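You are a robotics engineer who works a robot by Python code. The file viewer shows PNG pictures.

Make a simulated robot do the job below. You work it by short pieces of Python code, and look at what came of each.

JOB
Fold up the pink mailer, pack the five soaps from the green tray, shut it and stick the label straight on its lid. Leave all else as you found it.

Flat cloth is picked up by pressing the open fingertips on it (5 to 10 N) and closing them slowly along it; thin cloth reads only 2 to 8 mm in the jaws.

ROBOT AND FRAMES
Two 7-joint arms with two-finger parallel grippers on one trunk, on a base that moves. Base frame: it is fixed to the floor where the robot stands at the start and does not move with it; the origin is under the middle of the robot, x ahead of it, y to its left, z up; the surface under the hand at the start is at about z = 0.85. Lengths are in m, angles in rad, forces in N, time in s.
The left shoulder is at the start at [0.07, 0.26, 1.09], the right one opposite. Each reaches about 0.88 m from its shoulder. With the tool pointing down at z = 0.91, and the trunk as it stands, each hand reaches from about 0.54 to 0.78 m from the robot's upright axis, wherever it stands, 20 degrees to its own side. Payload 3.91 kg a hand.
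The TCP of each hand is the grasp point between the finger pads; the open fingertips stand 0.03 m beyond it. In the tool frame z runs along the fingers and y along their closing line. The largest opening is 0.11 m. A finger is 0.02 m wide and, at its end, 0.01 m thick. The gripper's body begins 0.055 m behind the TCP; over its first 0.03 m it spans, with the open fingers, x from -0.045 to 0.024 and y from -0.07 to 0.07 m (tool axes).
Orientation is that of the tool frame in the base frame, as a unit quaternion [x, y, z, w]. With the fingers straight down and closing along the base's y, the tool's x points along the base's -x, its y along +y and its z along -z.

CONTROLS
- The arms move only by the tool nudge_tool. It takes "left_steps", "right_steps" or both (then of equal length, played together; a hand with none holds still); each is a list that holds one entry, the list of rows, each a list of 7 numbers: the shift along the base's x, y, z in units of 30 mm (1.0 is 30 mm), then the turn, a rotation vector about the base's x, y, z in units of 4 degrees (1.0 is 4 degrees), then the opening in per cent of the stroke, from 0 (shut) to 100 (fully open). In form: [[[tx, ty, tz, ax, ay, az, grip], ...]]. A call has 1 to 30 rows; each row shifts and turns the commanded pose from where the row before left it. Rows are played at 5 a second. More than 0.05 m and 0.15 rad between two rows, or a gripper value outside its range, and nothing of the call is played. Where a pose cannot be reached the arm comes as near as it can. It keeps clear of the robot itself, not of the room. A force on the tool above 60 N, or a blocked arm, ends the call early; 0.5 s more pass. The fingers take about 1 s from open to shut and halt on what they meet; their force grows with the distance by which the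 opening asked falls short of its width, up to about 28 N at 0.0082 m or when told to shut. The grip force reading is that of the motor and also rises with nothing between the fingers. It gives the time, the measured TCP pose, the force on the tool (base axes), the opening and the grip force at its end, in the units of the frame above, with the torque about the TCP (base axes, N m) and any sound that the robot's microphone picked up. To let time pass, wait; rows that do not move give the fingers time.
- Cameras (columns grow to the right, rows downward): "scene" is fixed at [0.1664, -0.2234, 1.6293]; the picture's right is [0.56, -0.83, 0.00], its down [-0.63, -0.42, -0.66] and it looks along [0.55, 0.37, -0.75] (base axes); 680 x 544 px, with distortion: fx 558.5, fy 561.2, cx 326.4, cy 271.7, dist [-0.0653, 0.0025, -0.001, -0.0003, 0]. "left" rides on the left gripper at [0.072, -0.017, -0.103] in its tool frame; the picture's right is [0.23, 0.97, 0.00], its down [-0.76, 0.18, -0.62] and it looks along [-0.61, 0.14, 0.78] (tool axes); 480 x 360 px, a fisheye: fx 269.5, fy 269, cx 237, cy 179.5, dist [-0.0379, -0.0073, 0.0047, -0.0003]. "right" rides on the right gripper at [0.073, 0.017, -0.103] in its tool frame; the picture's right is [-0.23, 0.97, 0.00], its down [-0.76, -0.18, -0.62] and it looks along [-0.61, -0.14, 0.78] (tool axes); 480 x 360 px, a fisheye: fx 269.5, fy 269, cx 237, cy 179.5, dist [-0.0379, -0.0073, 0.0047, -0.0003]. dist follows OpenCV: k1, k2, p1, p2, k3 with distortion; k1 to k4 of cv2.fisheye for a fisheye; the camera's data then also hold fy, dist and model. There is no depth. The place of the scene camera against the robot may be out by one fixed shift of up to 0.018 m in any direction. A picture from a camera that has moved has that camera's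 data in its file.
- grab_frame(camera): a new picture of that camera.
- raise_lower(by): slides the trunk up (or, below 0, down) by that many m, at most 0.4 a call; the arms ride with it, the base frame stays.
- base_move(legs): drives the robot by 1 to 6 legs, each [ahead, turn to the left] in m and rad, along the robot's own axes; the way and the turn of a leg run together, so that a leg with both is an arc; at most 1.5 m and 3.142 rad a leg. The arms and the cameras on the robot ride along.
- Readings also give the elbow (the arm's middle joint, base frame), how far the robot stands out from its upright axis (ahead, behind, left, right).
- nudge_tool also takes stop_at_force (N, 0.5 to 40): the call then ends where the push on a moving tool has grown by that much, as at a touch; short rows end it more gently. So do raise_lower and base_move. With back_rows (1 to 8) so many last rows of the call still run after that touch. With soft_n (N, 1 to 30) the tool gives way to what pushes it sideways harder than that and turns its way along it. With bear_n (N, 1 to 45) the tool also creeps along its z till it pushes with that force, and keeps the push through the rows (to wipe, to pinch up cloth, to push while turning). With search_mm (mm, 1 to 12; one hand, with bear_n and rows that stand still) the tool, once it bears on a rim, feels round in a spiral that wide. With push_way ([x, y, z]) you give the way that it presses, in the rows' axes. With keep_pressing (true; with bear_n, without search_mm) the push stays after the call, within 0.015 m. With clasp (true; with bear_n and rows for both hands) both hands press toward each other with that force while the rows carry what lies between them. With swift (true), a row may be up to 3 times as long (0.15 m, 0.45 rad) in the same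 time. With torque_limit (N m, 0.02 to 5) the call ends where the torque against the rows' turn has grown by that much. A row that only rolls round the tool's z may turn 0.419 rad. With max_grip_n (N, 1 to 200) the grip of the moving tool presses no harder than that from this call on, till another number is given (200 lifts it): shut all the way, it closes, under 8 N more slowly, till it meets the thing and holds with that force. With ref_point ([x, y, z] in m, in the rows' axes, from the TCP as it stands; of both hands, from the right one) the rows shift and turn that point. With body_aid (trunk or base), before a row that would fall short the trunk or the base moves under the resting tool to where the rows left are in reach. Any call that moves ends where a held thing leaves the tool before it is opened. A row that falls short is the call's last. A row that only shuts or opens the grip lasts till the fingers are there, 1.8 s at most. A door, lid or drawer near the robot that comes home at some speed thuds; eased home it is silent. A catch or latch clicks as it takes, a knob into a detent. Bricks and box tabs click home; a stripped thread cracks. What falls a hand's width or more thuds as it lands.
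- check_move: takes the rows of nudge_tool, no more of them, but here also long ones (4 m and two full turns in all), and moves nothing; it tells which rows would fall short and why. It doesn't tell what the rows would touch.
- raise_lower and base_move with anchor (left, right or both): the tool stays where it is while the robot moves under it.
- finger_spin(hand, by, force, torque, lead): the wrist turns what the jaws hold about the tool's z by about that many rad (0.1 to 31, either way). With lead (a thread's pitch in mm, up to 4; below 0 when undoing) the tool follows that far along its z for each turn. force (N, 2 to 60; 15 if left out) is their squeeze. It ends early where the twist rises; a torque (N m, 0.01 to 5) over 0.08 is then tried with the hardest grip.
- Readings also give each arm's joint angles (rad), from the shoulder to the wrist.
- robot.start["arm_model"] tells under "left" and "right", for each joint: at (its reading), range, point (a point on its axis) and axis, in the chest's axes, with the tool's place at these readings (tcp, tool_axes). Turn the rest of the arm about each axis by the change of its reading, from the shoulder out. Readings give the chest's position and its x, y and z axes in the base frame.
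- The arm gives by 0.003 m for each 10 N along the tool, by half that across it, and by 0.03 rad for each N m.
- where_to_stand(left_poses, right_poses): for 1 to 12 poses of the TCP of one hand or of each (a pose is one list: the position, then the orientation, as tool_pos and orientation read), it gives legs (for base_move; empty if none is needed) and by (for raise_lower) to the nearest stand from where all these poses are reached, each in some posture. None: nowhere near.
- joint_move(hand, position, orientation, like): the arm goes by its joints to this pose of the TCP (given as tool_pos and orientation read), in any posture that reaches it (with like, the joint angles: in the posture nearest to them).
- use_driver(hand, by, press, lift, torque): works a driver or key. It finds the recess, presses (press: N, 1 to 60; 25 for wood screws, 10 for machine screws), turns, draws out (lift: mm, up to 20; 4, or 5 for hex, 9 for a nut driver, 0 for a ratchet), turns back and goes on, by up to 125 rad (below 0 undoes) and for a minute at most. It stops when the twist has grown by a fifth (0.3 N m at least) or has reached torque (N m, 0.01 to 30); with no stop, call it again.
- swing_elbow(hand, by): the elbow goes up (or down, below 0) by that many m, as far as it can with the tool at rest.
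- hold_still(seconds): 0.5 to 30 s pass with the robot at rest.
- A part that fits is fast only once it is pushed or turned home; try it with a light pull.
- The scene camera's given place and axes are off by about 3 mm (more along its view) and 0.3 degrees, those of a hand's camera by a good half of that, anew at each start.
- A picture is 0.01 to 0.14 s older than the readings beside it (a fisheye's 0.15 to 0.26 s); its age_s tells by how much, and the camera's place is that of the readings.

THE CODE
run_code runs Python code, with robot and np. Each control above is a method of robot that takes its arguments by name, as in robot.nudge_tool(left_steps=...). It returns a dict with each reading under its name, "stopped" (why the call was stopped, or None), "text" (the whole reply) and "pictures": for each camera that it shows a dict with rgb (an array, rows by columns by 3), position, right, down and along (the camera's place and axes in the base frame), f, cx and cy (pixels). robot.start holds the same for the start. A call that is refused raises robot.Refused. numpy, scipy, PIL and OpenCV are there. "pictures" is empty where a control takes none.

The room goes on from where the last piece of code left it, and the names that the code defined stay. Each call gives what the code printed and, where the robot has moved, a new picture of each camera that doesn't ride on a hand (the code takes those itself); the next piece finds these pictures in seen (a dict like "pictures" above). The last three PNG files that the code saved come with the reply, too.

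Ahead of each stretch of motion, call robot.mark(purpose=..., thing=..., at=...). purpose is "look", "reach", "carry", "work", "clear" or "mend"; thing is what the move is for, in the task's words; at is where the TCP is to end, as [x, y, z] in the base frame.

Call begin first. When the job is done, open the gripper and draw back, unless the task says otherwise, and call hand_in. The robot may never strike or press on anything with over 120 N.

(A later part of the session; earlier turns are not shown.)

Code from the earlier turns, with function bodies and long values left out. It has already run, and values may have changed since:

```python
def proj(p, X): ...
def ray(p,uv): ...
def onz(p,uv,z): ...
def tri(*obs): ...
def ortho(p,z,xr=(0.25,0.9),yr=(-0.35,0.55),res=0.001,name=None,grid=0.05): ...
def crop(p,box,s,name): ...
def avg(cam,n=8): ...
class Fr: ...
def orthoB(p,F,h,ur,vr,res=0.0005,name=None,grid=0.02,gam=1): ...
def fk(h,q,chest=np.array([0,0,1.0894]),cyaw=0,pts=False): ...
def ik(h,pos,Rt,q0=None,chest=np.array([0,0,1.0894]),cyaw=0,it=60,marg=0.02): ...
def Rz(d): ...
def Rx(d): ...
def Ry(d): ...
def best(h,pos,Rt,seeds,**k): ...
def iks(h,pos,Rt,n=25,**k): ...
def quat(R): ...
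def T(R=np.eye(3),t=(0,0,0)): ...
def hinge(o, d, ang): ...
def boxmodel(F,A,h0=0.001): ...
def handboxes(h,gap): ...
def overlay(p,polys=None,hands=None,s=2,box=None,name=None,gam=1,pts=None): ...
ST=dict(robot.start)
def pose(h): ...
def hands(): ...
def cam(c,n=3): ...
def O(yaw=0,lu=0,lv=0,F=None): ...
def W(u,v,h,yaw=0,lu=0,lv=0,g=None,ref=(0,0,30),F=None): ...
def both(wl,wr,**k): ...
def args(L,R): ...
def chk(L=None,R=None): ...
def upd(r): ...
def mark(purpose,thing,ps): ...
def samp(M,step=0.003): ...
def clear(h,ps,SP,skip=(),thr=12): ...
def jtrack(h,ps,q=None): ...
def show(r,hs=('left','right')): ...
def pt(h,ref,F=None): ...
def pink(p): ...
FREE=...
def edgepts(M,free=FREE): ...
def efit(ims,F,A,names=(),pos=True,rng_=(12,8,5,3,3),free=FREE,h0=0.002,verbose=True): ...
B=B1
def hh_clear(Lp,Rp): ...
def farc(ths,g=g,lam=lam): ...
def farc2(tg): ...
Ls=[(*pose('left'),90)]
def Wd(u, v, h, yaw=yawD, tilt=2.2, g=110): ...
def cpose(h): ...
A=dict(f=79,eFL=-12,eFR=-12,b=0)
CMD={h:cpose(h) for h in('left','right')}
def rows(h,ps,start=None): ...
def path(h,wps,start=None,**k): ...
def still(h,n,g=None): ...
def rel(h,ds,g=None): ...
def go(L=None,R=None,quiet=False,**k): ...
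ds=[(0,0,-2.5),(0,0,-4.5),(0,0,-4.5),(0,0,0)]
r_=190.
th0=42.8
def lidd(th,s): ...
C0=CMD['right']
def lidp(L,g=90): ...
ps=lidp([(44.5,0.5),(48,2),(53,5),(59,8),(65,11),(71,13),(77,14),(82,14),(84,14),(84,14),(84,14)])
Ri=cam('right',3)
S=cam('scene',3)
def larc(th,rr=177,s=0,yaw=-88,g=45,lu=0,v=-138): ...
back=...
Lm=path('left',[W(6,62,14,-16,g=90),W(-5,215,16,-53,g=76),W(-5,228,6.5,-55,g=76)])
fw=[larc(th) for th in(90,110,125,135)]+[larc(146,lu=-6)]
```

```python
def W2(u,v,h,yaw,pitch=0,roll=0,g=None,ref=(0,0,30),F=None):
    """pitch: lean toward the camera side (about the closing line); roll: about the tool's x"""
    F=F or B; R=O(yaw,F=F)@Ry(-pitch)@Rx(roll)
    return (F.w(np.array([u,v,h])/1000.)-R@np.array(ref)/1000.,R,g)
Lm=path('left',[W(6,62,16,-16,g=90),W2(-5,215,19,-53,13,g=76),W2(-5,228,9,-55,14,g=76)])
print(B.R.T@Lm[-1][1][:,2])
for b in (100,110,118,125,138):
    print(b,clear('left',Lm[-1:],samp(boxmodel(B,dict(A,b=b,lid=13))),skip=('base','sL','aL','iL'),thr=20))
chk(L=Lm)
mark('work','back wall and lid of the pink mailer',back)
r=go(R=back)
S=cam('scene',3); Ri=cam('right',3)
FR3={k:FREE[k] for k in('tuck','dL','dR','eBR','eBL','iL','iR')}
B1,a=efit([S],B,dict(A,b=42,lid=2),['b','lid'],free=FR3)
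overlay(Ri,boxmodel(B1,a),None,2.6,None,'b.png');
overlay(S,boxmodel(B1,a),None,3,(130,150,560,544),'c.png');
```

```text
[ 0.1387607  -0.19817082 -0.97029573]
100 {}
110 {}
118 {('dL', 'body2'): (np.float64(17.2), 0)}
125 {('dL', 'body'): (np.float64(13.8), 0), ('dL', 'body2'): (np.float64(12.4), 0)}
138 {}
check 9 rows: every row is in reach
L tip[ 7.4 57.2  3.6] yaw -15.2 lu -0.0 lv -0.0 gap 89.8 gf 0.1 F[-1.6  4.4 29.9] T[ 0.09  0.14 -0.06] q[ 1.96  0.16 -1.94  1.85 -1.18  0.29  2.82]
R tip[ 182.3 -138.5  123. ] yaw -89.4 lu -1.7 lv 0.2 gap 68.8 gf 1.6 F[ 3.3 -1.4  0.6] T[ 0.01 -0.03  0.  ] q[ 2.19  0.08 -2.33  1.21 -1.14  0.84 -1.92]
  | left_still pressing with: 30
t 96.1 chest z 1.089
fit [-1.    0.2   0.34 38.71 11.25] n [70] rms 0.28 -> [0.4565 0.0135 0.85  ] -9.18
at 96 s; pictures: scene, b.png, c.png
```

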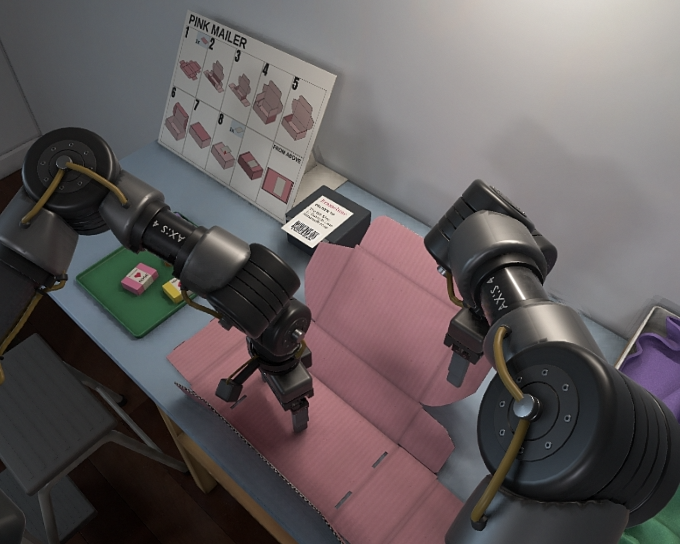

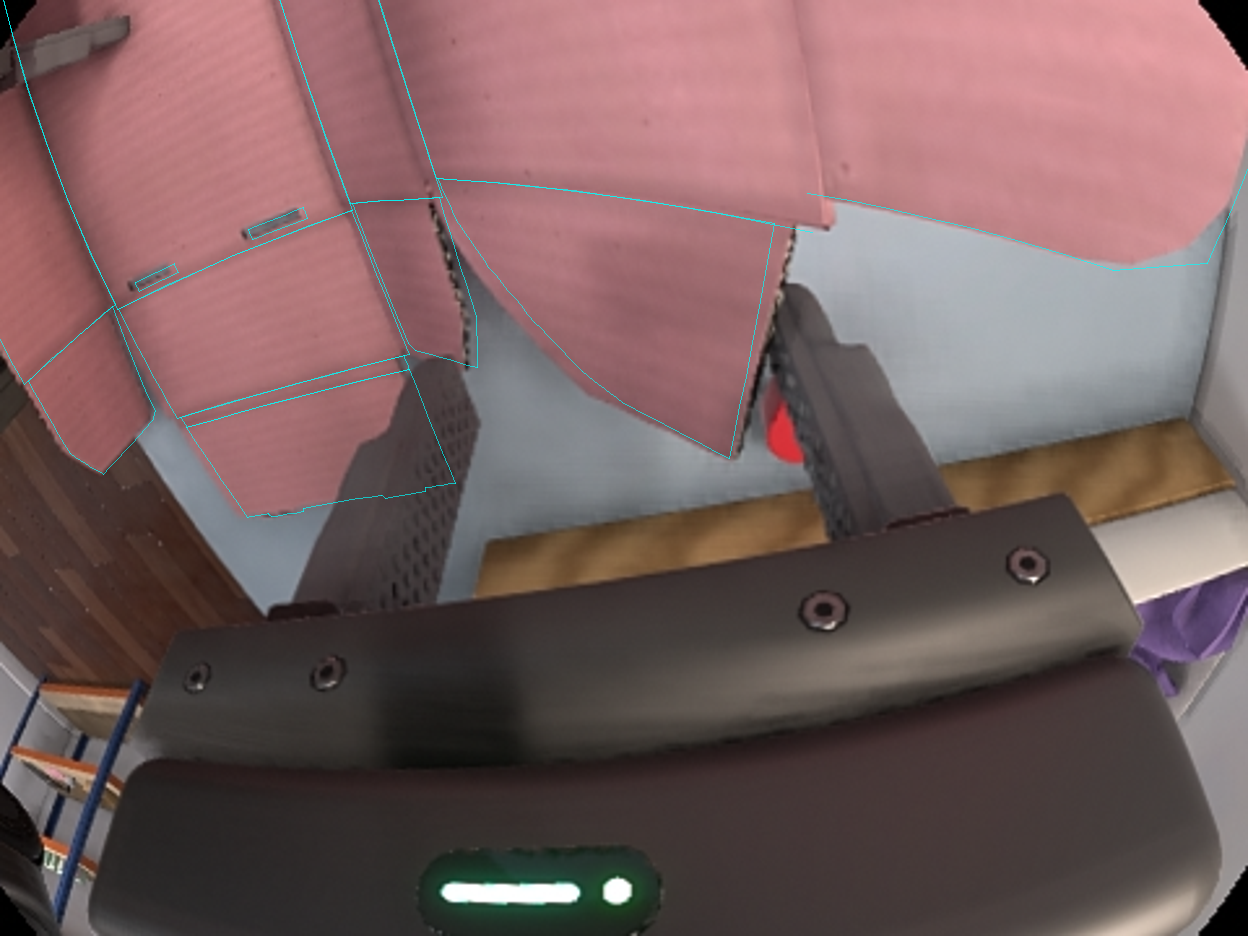

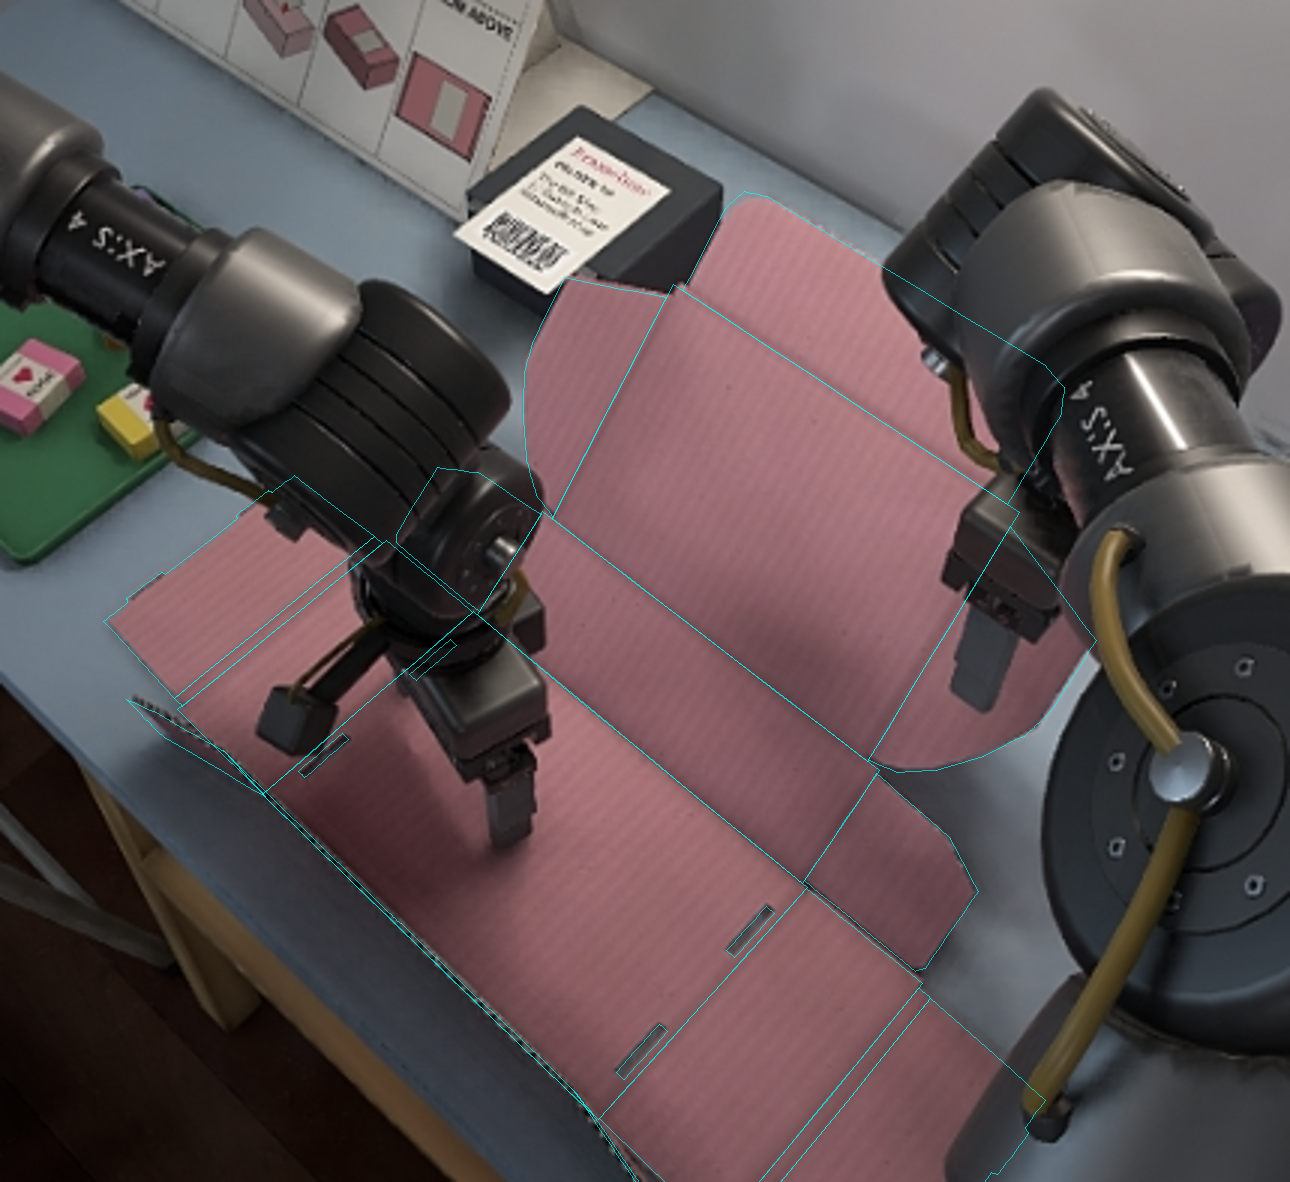

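```python
r=upd(robot.hold_still(seconds=1.0)); show(r)
print(np.array(r.get('right_mean force',[0,0,0]))@B.R, pt('right',(0,ST['right_finger_gap']*500,30)))
Ri=cam('right',3); overlay(Ri,None,None,8,(240,70,380,200),'b.png');
```

```text
L tip[ 7.4 57.2  3.6] yaw -15.2 lu -0.0 lv -0.0 gap 89.8 gf 0.1 F[-1.8  2.8 30.6] T[ 0.13  0.11 -0.06] q[ 1.96  0.16 -1.94  1.85 -1.18  0.29  2.82]
R tip[ 181.7 -138.   121.8] yaw -89.5 lu -2.1 lv -0.1 gap 64.6 gf 0.0 F[ 2.5 -0.7  1.1] T[-0.02 -0.01 -0.04] q[ 2.18  0.07 -2.34  1.2  -1.14  0.86 -1.93]
  | left_mean force: [-1.27, 3.45, 30.46]
  | left_still pressing with: 30
  | right_mean force: [1.77, -0.84, 1.22]
t 97.4 chest z 1.089
[ 1.88458895 -0.53555999  1.22      ] [ 214.02359631 -137.69774787  120.62213588]
at 97 s; pictures: scene, b.png
```

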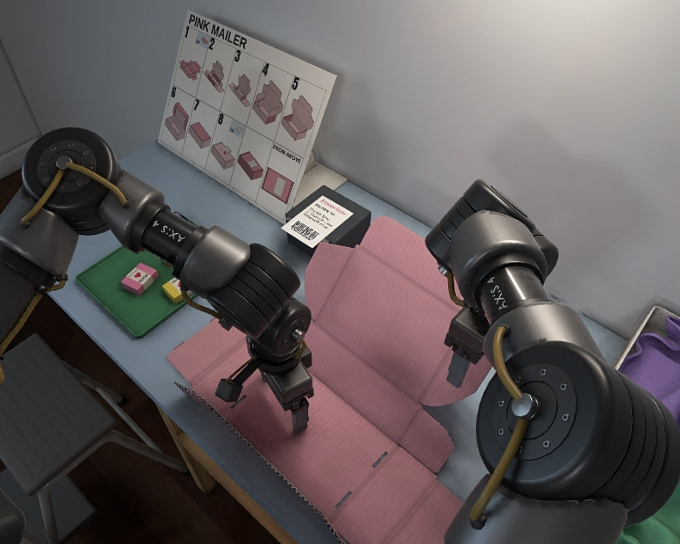

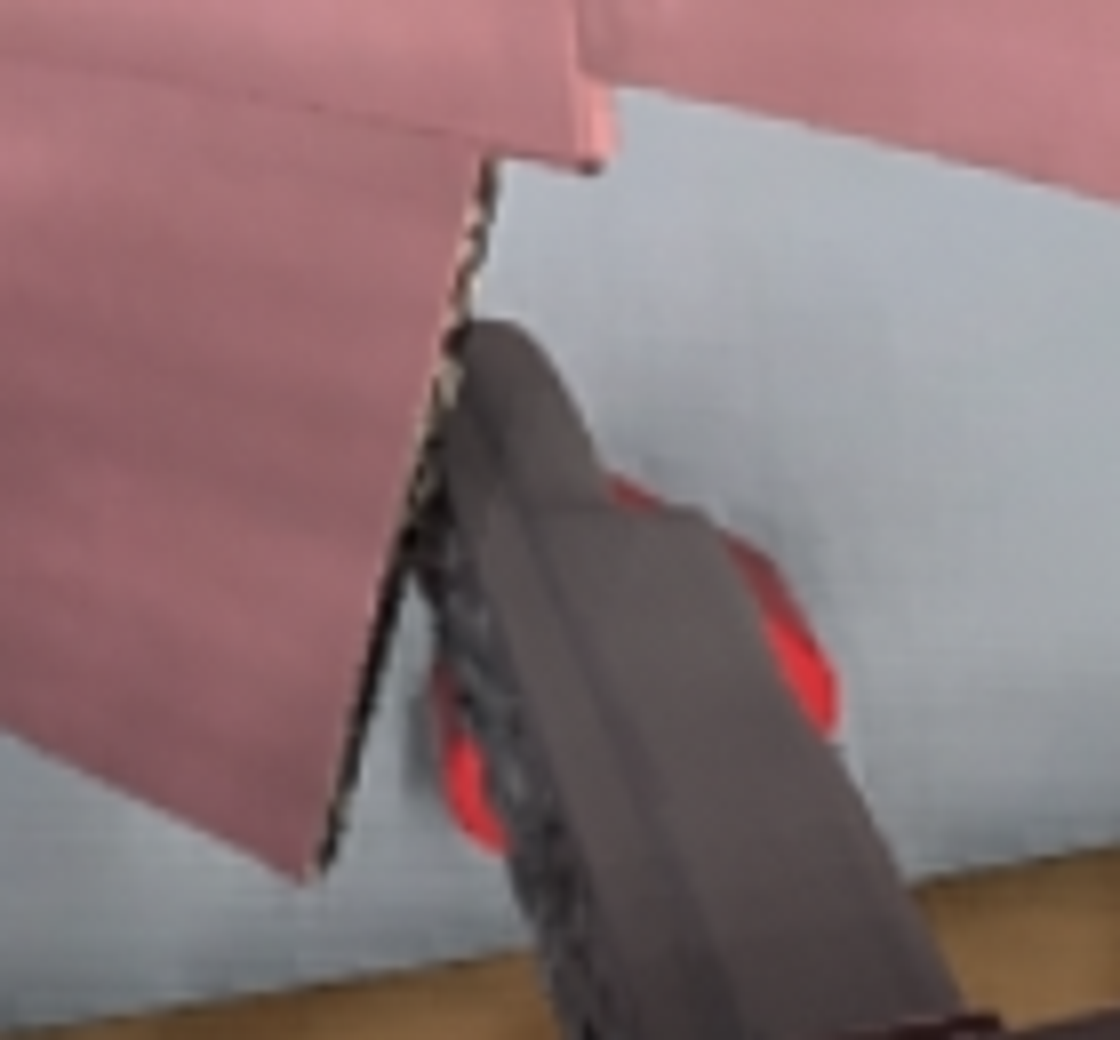

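```python
ps=[larc(th,199,16,-89,64,-2) for th in(43,40,37.5,37,37,37)]
r=go(R=ps,max_grip_n=200)
print(np.array(r.get('right_mean force',[0,0,0]))@B.R)
S=cam('scene',3)
B1,a=efit([S],B,dict(A,b=35,lid=6),['b','lid'],free=FR3)
Ri=cam('right',3); overlay(Ri,None,None,8,(240,70,380,200),'b.png');
```

```text
L tip[ 7.4 57.2  3.6] yaw -15.2 lu -0.0 lv -0.0 gap 89.8 gf 0.1 F[-0.7  3.5 29.9] T[ 0.05  0.1  -0.05] q[ 1.96  0.16 -1.94  1.85 -1.18  0.29  2.82]
R tip[ 202.2 -138.6  105.4] yaw -89.5 lu -2.2 lv -0.1 gap 64.7 gf 0.4 F[ 1.5 -0.5  0.4] T[-0.   -0.04  0.  ] q[ 2.12  0.04 -2.37  1.07 -1.17  0.87 -2.01]
  | left_mean force: [-1.14, 3.06, 30.4]
  | left_still pressing with: 30
  | right_mean force: [0.54, -0.24, 0.4]
t 98.7 chest z 1.0897
[ 0.57226713 -0.14734427  0.4       ]
fit [-1.33 -0.54  0.36 31.82  5.77] n [58] rms 0.27 -> [0.4562 0.0128 0.85  ] -9.17
at 99 s; pictures: scene, b.png
```

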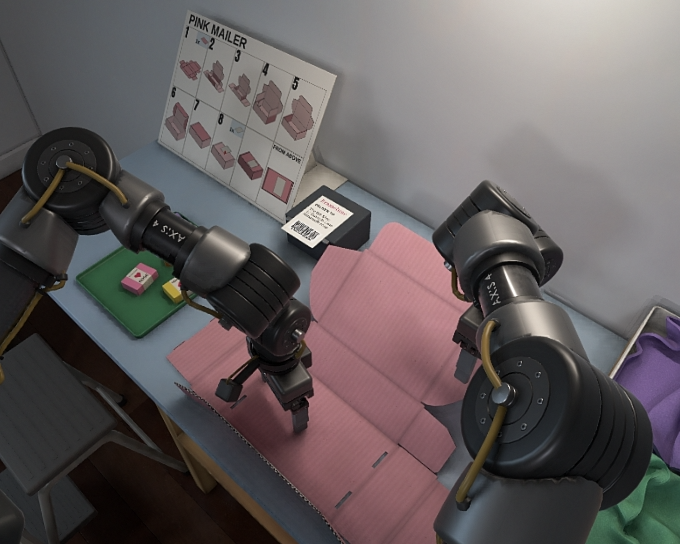

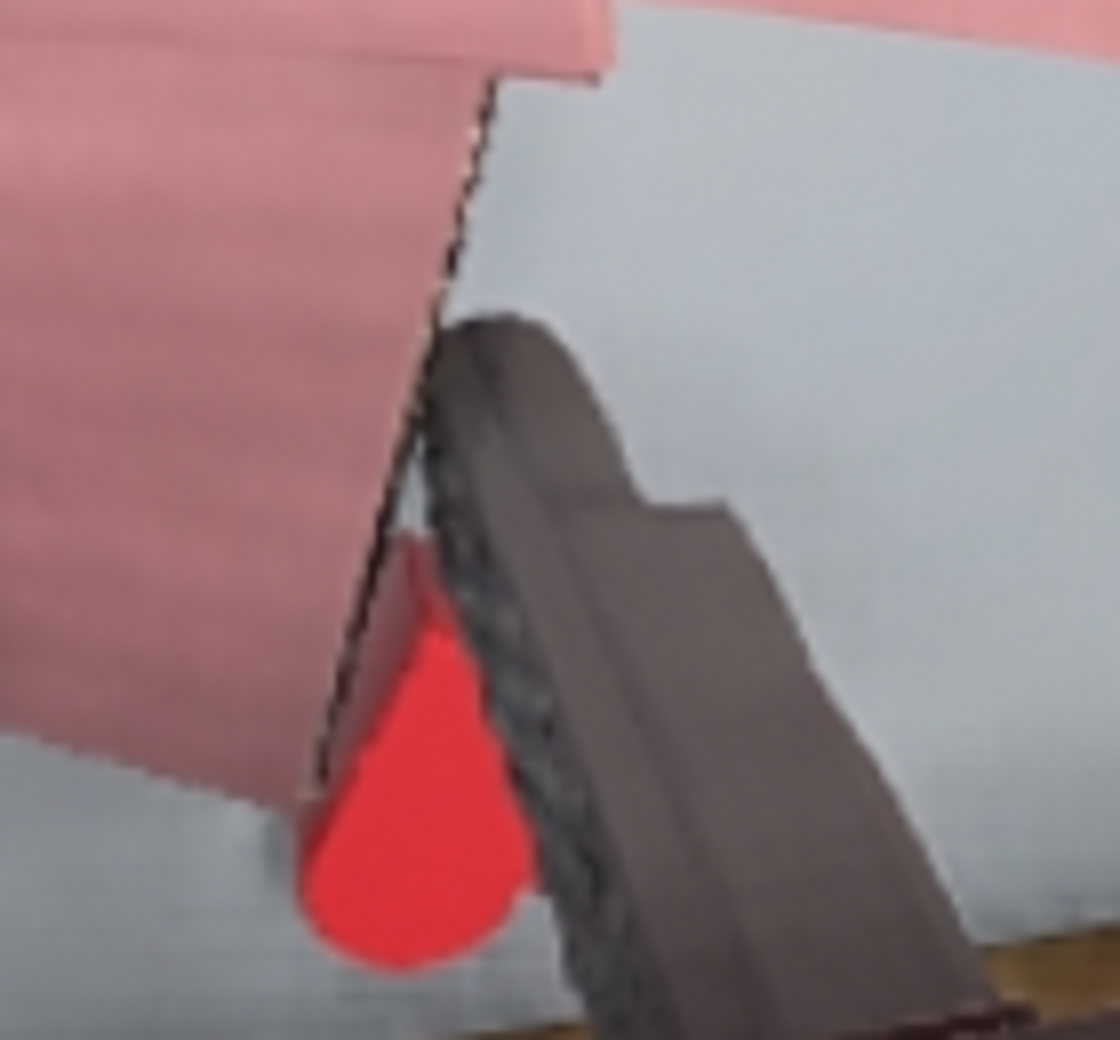

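```python
CMD['left']=cpose('left')
Lm=path('left',[W(7,58,12,-15,g=90),W2(2,110,22,-26,4,g=86),W2(-5,215,19,-53,13,g=76),W2(-5,228,9,-55,14,g=76)])
print([ (B.l(p+R[:,2]*0.03)*1000).round(0).tolist() for p,R,_ in Lm])
mark('reach','left side panel of the pink mailer (hold)',Lm)
r=go(L=Lm)
S=cam('scene',3)
B1,a=efit([S],B,dict(A,b=32,lid=6),['b','lid'],free=FR3)
```

```text
[[7.0, 57.0, 7.0], [6.0, 68.0, 17.0], [3.0, 103.0, 22.0], [0.0, 130.0, 22.0], [-2.0, 154.0, 22.0], [-3.0, 178.0, 21.0], [-4.0, 201.0, 20.0], [-5.0, 220.0, 17.0], [-5.0, 228.0, 9.0]]
L tip[ -4.1 229.6   6. ] yaw -54.3 lu 8.1 lv 11.3 gap 76.1 gf 0.2 F[-0.4 -1.   3.4] T[ 0.   -0.01 -0.02] q[ 2.02  0.76 -2.06  2.07 -1.02  0.16  1.76]
R tip[ 204.5 -139.   104.1] yaw -89.4 lu -2.2 lv -0.0 gap 64.3 gf 0.6 F[ 0.5 -0.5  0.1] T[ 0.   -0.01  0.02] q[ 2.12  0.04 -2.37  1.07 -1.17  0.87 -2.01]
t 101.0 chest z 1.09
fit [-3.37  2.79  0.08 29.07  6.03] n [79] rms 0.26 -> [0.4541 0.0161 0.85  ] -9.44
at 101 s; pictures: scene
```

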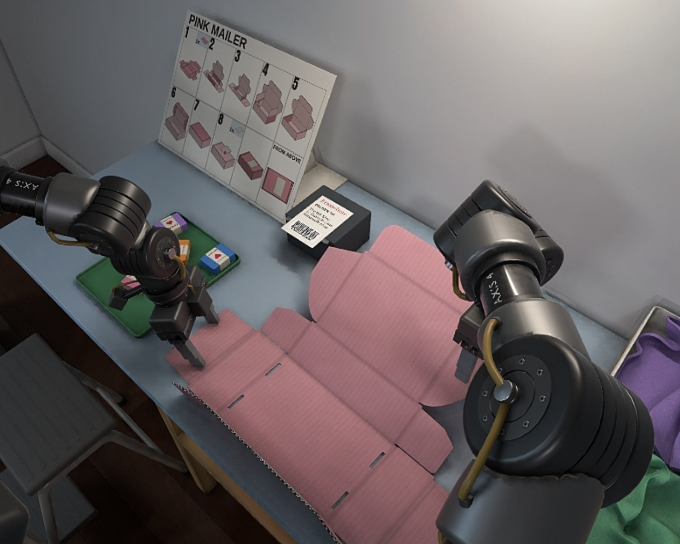

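```python
robot.mark(purpose='work',thing='pink mailer (hold the side panel down)',at=list(map(float,pose('left')[0])))
r=go(L=still('left',4),bear_n=30,push_way=[0,0,-1],keep_pressing=True,quiet=True)
B=Fr(0.4548,0.0156,np.radians(-9.45)); U=B.R[:,0]; V=B.R[:,1]
c=B.l(CMD['right'][0]+CMD['right'][1]@np.array([0,0.032,0.03]))*1000; print(c)
g=64
def l2(th,rr,s,lu=-2,g=64): return larc(th,rr,s,-89,g,lu,v=-139)
ps=[l2(th,rr,s) for th,rr,s in((35,197.5,6.5),(39,197,7),(45,197,7.5),(52,197,9),(60,197,12),(68,197,15),(77,197,17),(86,197,18))]
ps+=[l2(th,rr,0,lu,g) for th,rr,lu,g in((95,178,-2,60),(104,177,-2,55),(113,177,-3,50),(120,177,-4,46),(124,177,-4,44),(125,177,-4,44),(125,177,-4,44),(125,177,-4,44))]
print((B.l(ps[0][0]+ps[0][1]@np.array([0,0.032,0.03]))*1000).round(1))
r=chk(R=ps)
assert 'every row' in r['text']
mark('work','back wall and lid of the pink mailer',ps)
r=go(R=ps)
S=cam('scene',3); Ri=cam('right',3); Li=cam('left',3)
A.update(b=115,lid=15)
overlay(Li,boxmodel(B,A),None,2.6,None,'a.png');
overlay(Ri,boxmodel(B,A),None,2.6,None,'b.png');
overlay(S,boxmodel(B,A),None,3,(130,150,560,544),'c.png');
```

```text
left off plan by [  1.7   0.  -12.3]
[ 237.45679217 -140.2063465   104.1086643 ]
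[ 237.6 -139.   107.1]
check 16 rows: every row is in reach
L tip[ -0.7 227.7   5.6] yaw -54.4 lu 8.2 lv 11.5 gap 76.1 gf 0.1 F[-1.2  2.5 29.7] T[0.01 0.29 0.01] q[ 2.01  0.76 -2.05  2.07 -1.02  0.16  1.75]
R tip[ -47.1 -139.6  148.6] yaw -89.2 lu -4.0 lv 0.1 gap 44.2 gf 0.2 F[0.2 1.  0.7] T[ 0.02 -0.07 -0.03] q[ 2.35  0.33 -1.86  2.13 -1.11  0.68 -1.14]
  | left_mean force: [-0.46, 3.75, 29.11]
  | left_still pressing with: 30
  | right_mean force: [0.63, -0.16, 0.49]
t 106.4 chest z 1.0893
at 106 s; pictures: scene, a.png, b.png, c.png
```

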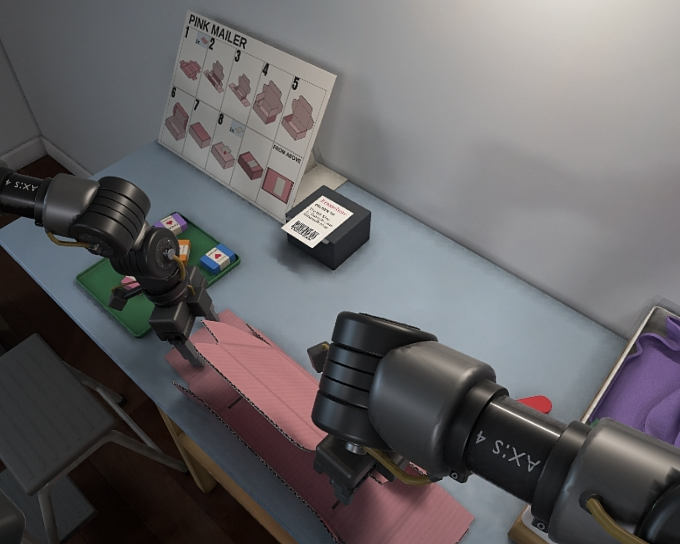

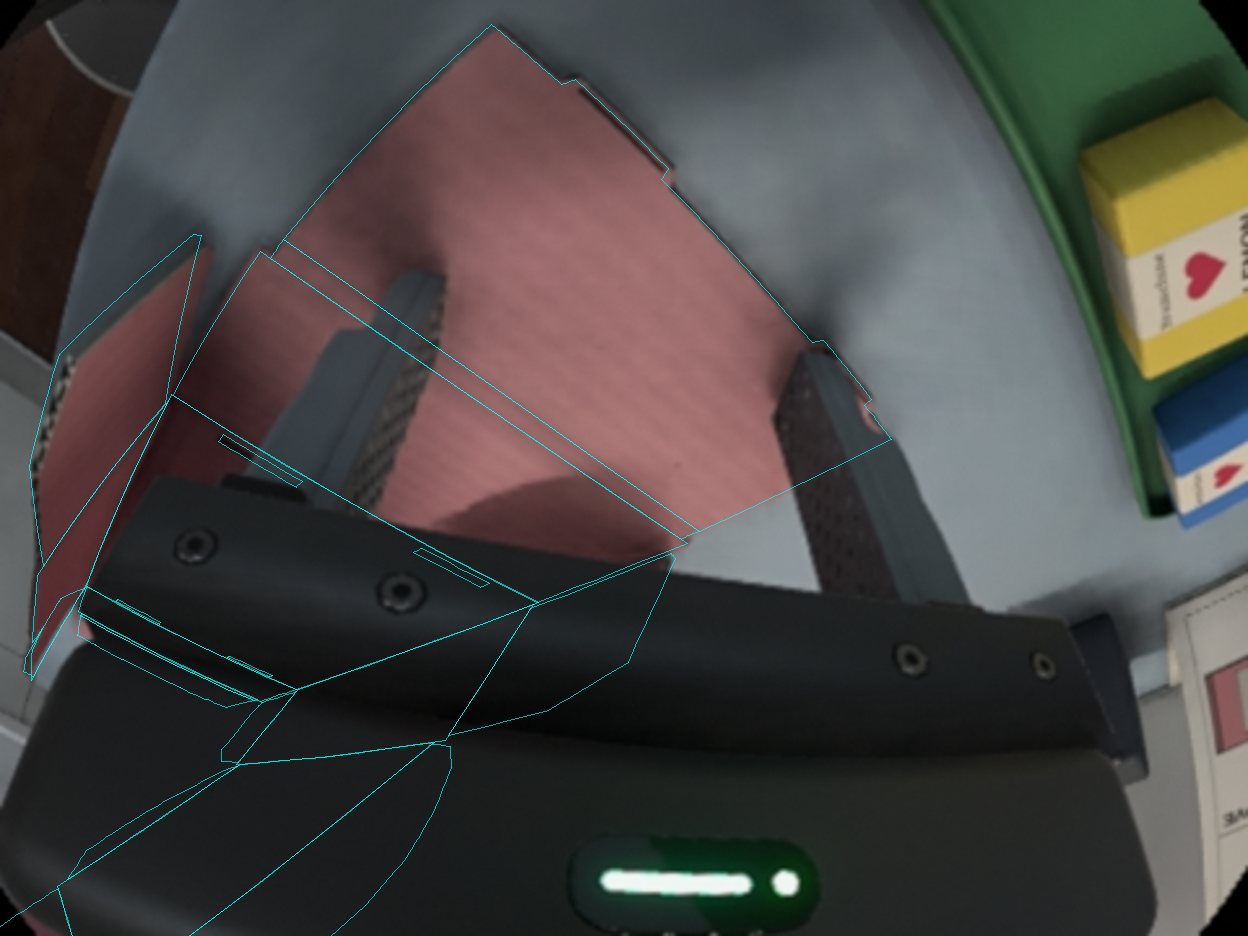

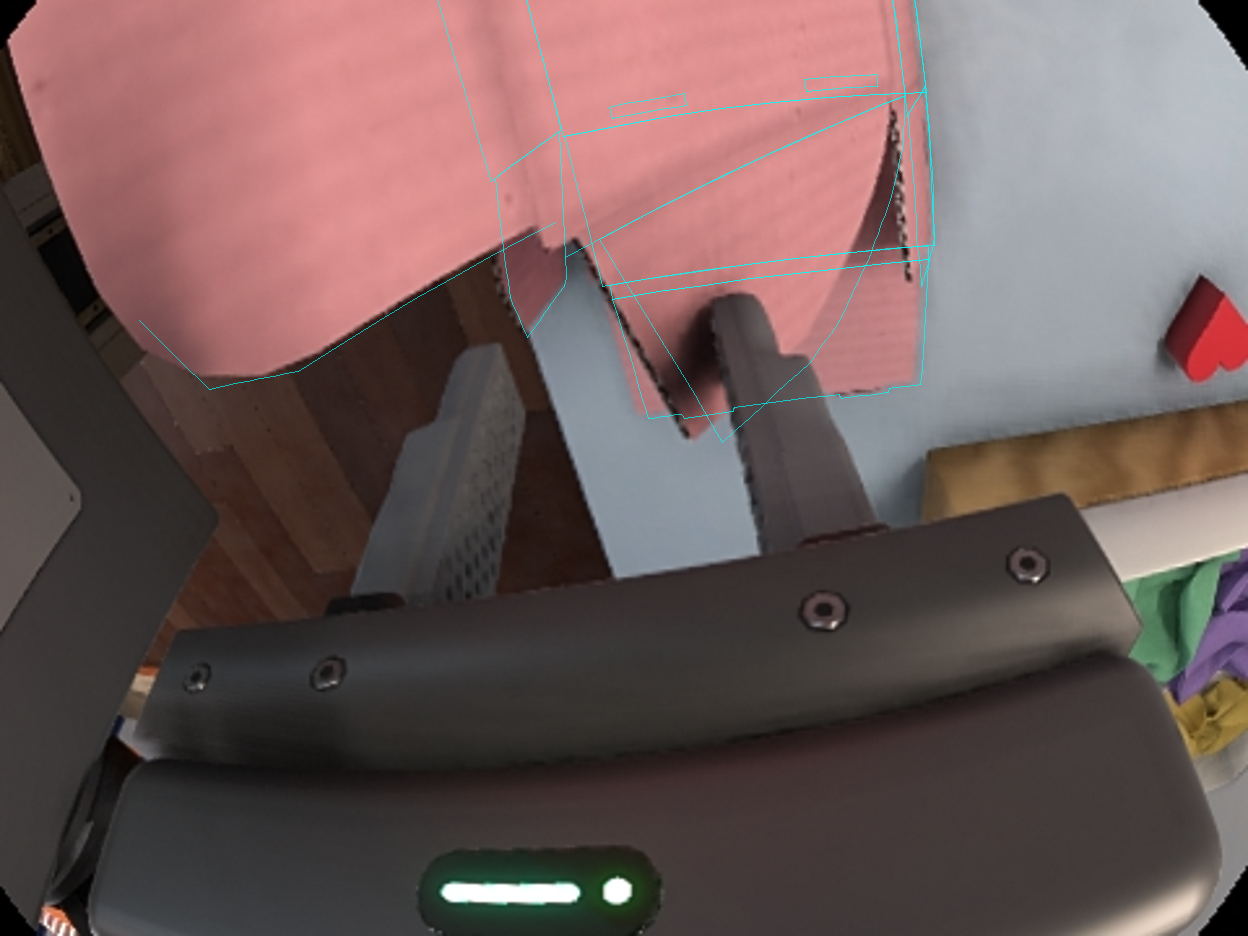

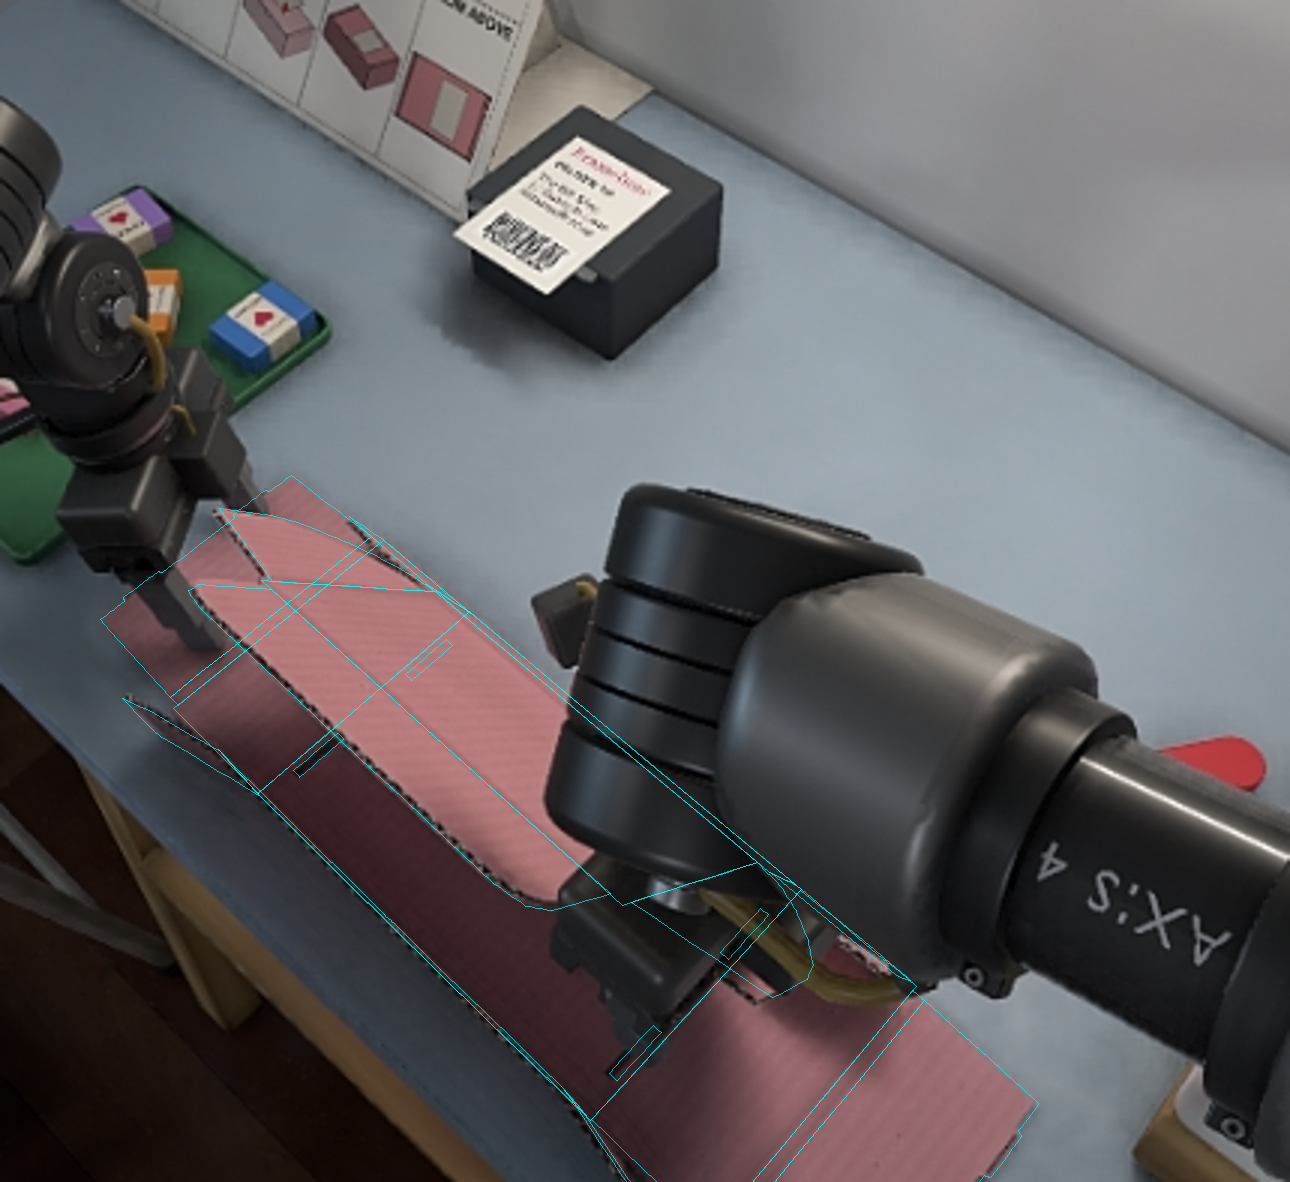

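```python
ps=[l2(th,rr,0,lu,44) for th,rr,lu in((127,176,-4),(132,173,-5),(138,170,-6),(143,168,-7),(147,167,-7),(148,167,-7),(148,167,-7),(148,167,-7))]
r=chk(R=ps)
assert 'every row' in r['text']
r=go(R=ps)
S=cam('scene',3); Ri=cam('right',3); Li=cam('left',3)
A.update(b=137,lid=18)
overlay(Ri,boxmodel(B,A),None,2.6,None,'b.png');
overlay(S,boxmodel(B,A),None,4,(130,280,460,544),'c.png');
```

```text
check 8 rows: every row is in reach
L tip[ -0.7 227.7   5.6] yaw -54.4 lu 8.2 lv 11.5 gap 76.1 gf 0.1 F[-0.2  4.  29.3] T[-0.01  0.29 -0.02] q[ 2.01  0.76 -2.05  2.07 -1.02  0.16  1.74]
R tip[ -87.5 -140.1   94.4] yaw -89.0 lu -7.1 lv 0.2 gap 44.2 gf 0.2 F[ 0.6 -1.1  3.2] T[-0.04 -0.08 -0.04] q[ 2.23  0.32 -1.83  2.28 -1.04  0.55 -0.97]
  | left_mean force: [-0.02, 3.36, 29.44]
  | left_still pressing with: 30
  | right_mean force: [1.28, -1.29, 2.09]
t 108.1 chest z 1.0893
at 108 s; pictures: scene, b.png, c.png
```

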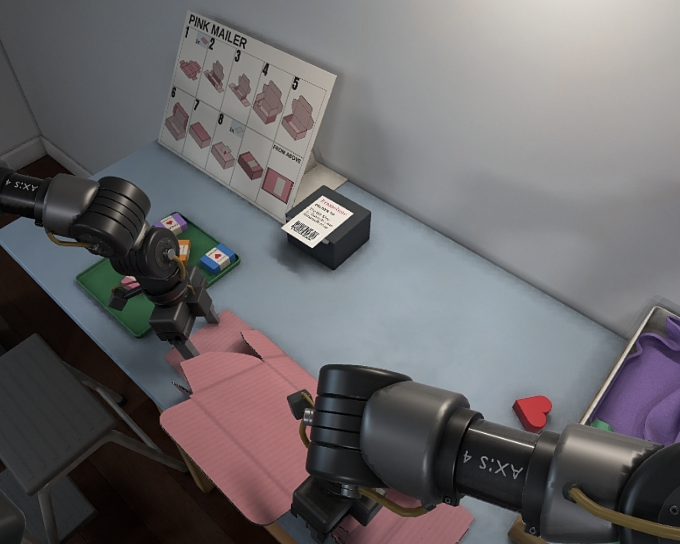

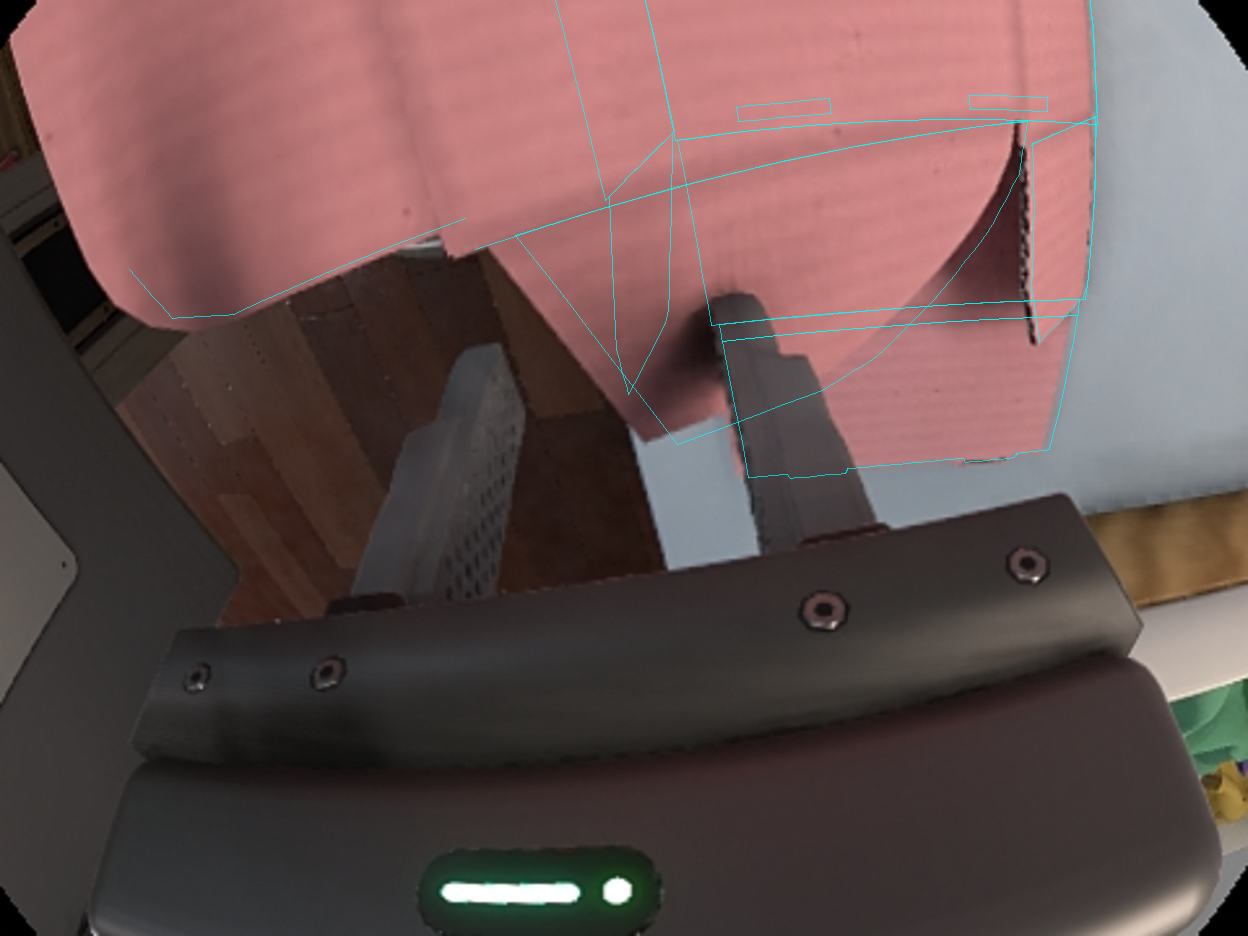

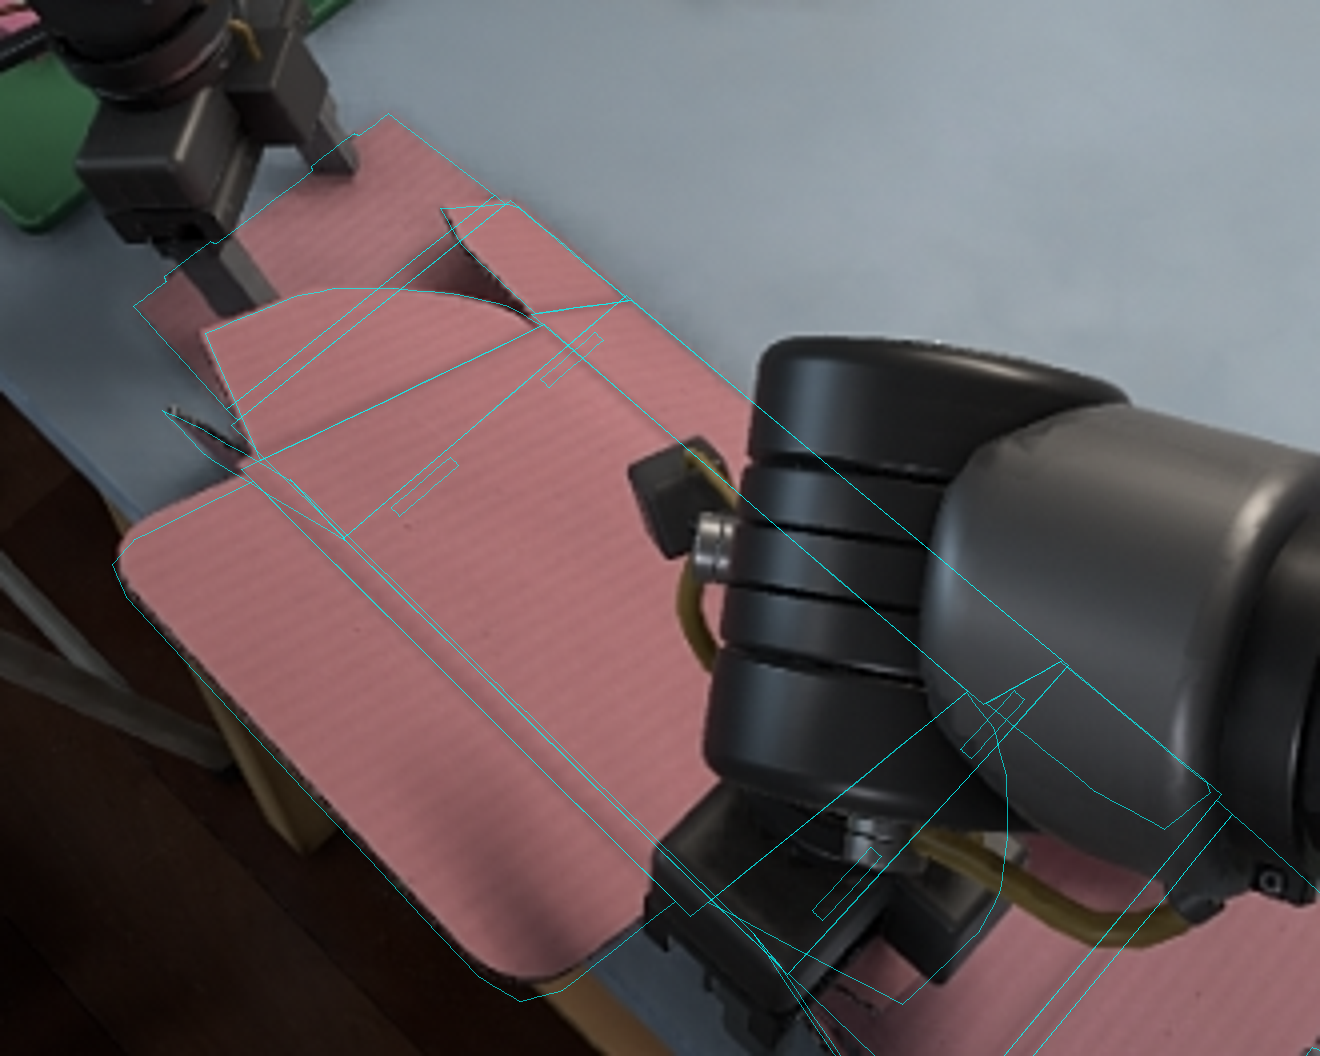

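```python
ps=[l2(th,rr,0,lu,g) for th,rr,lu,g in((145,168,-7,44),(137,170,-6,44),(126,173,-4,46),(114,176,-2,48),(102,177,0,50),(91,177,0,52),(82,177,0,54),(75,177,0,56),(71,177,0,56),(70,177,0,56))]
r=chk(R=ps)
assert 'every row' in r['text']
r=go(R=ps)
S=cam('scene',5); Ri=cam('right',3); Li=cam('left',3)
A.update(b=72,lid=5)
B1,a=efit([S],B,A,['b','lid'],free=FR3)
overlay(Ri,boxmodel(B,a),None,2.6,None,'b.png');
overlay(S,boxmodel(B,a),None,3.4,(130,200,520,544),'c.png');
```

```text
check 10 rows: every row is in reach
L tip[ -0.7 227.7   5.6] yaw -54.4 lu 8.2 lv 11.5 gap 76.1 gf 0.0 F[-1.   4.  29.1] T[0.07 0.27 0.02] q[ 2.01  0.76 -2.05  2.07 -1.02  0.16  1.75]
R tip[ 108.6 -138.6  168.2] yaw -89.0 lu -0.1 lv -0.1 gap 56.5 gf 0.3 F[-0.1  0.2 -0.7] T[0.01 0.   0.03] q[ 2.33  0.2  -2.14  1.56 -1.19  0.75 -1.71]
  | left_still pressing with: 30
t 110.8 chest z 1.0896
fit [-0.72  1.21 -0.15 67.98  6.44] n [109] rms 0.47 -> [0.4541 0.0168 0.85  ] -9.6
at 111 s; pictures: scene, b.png, c.png
```

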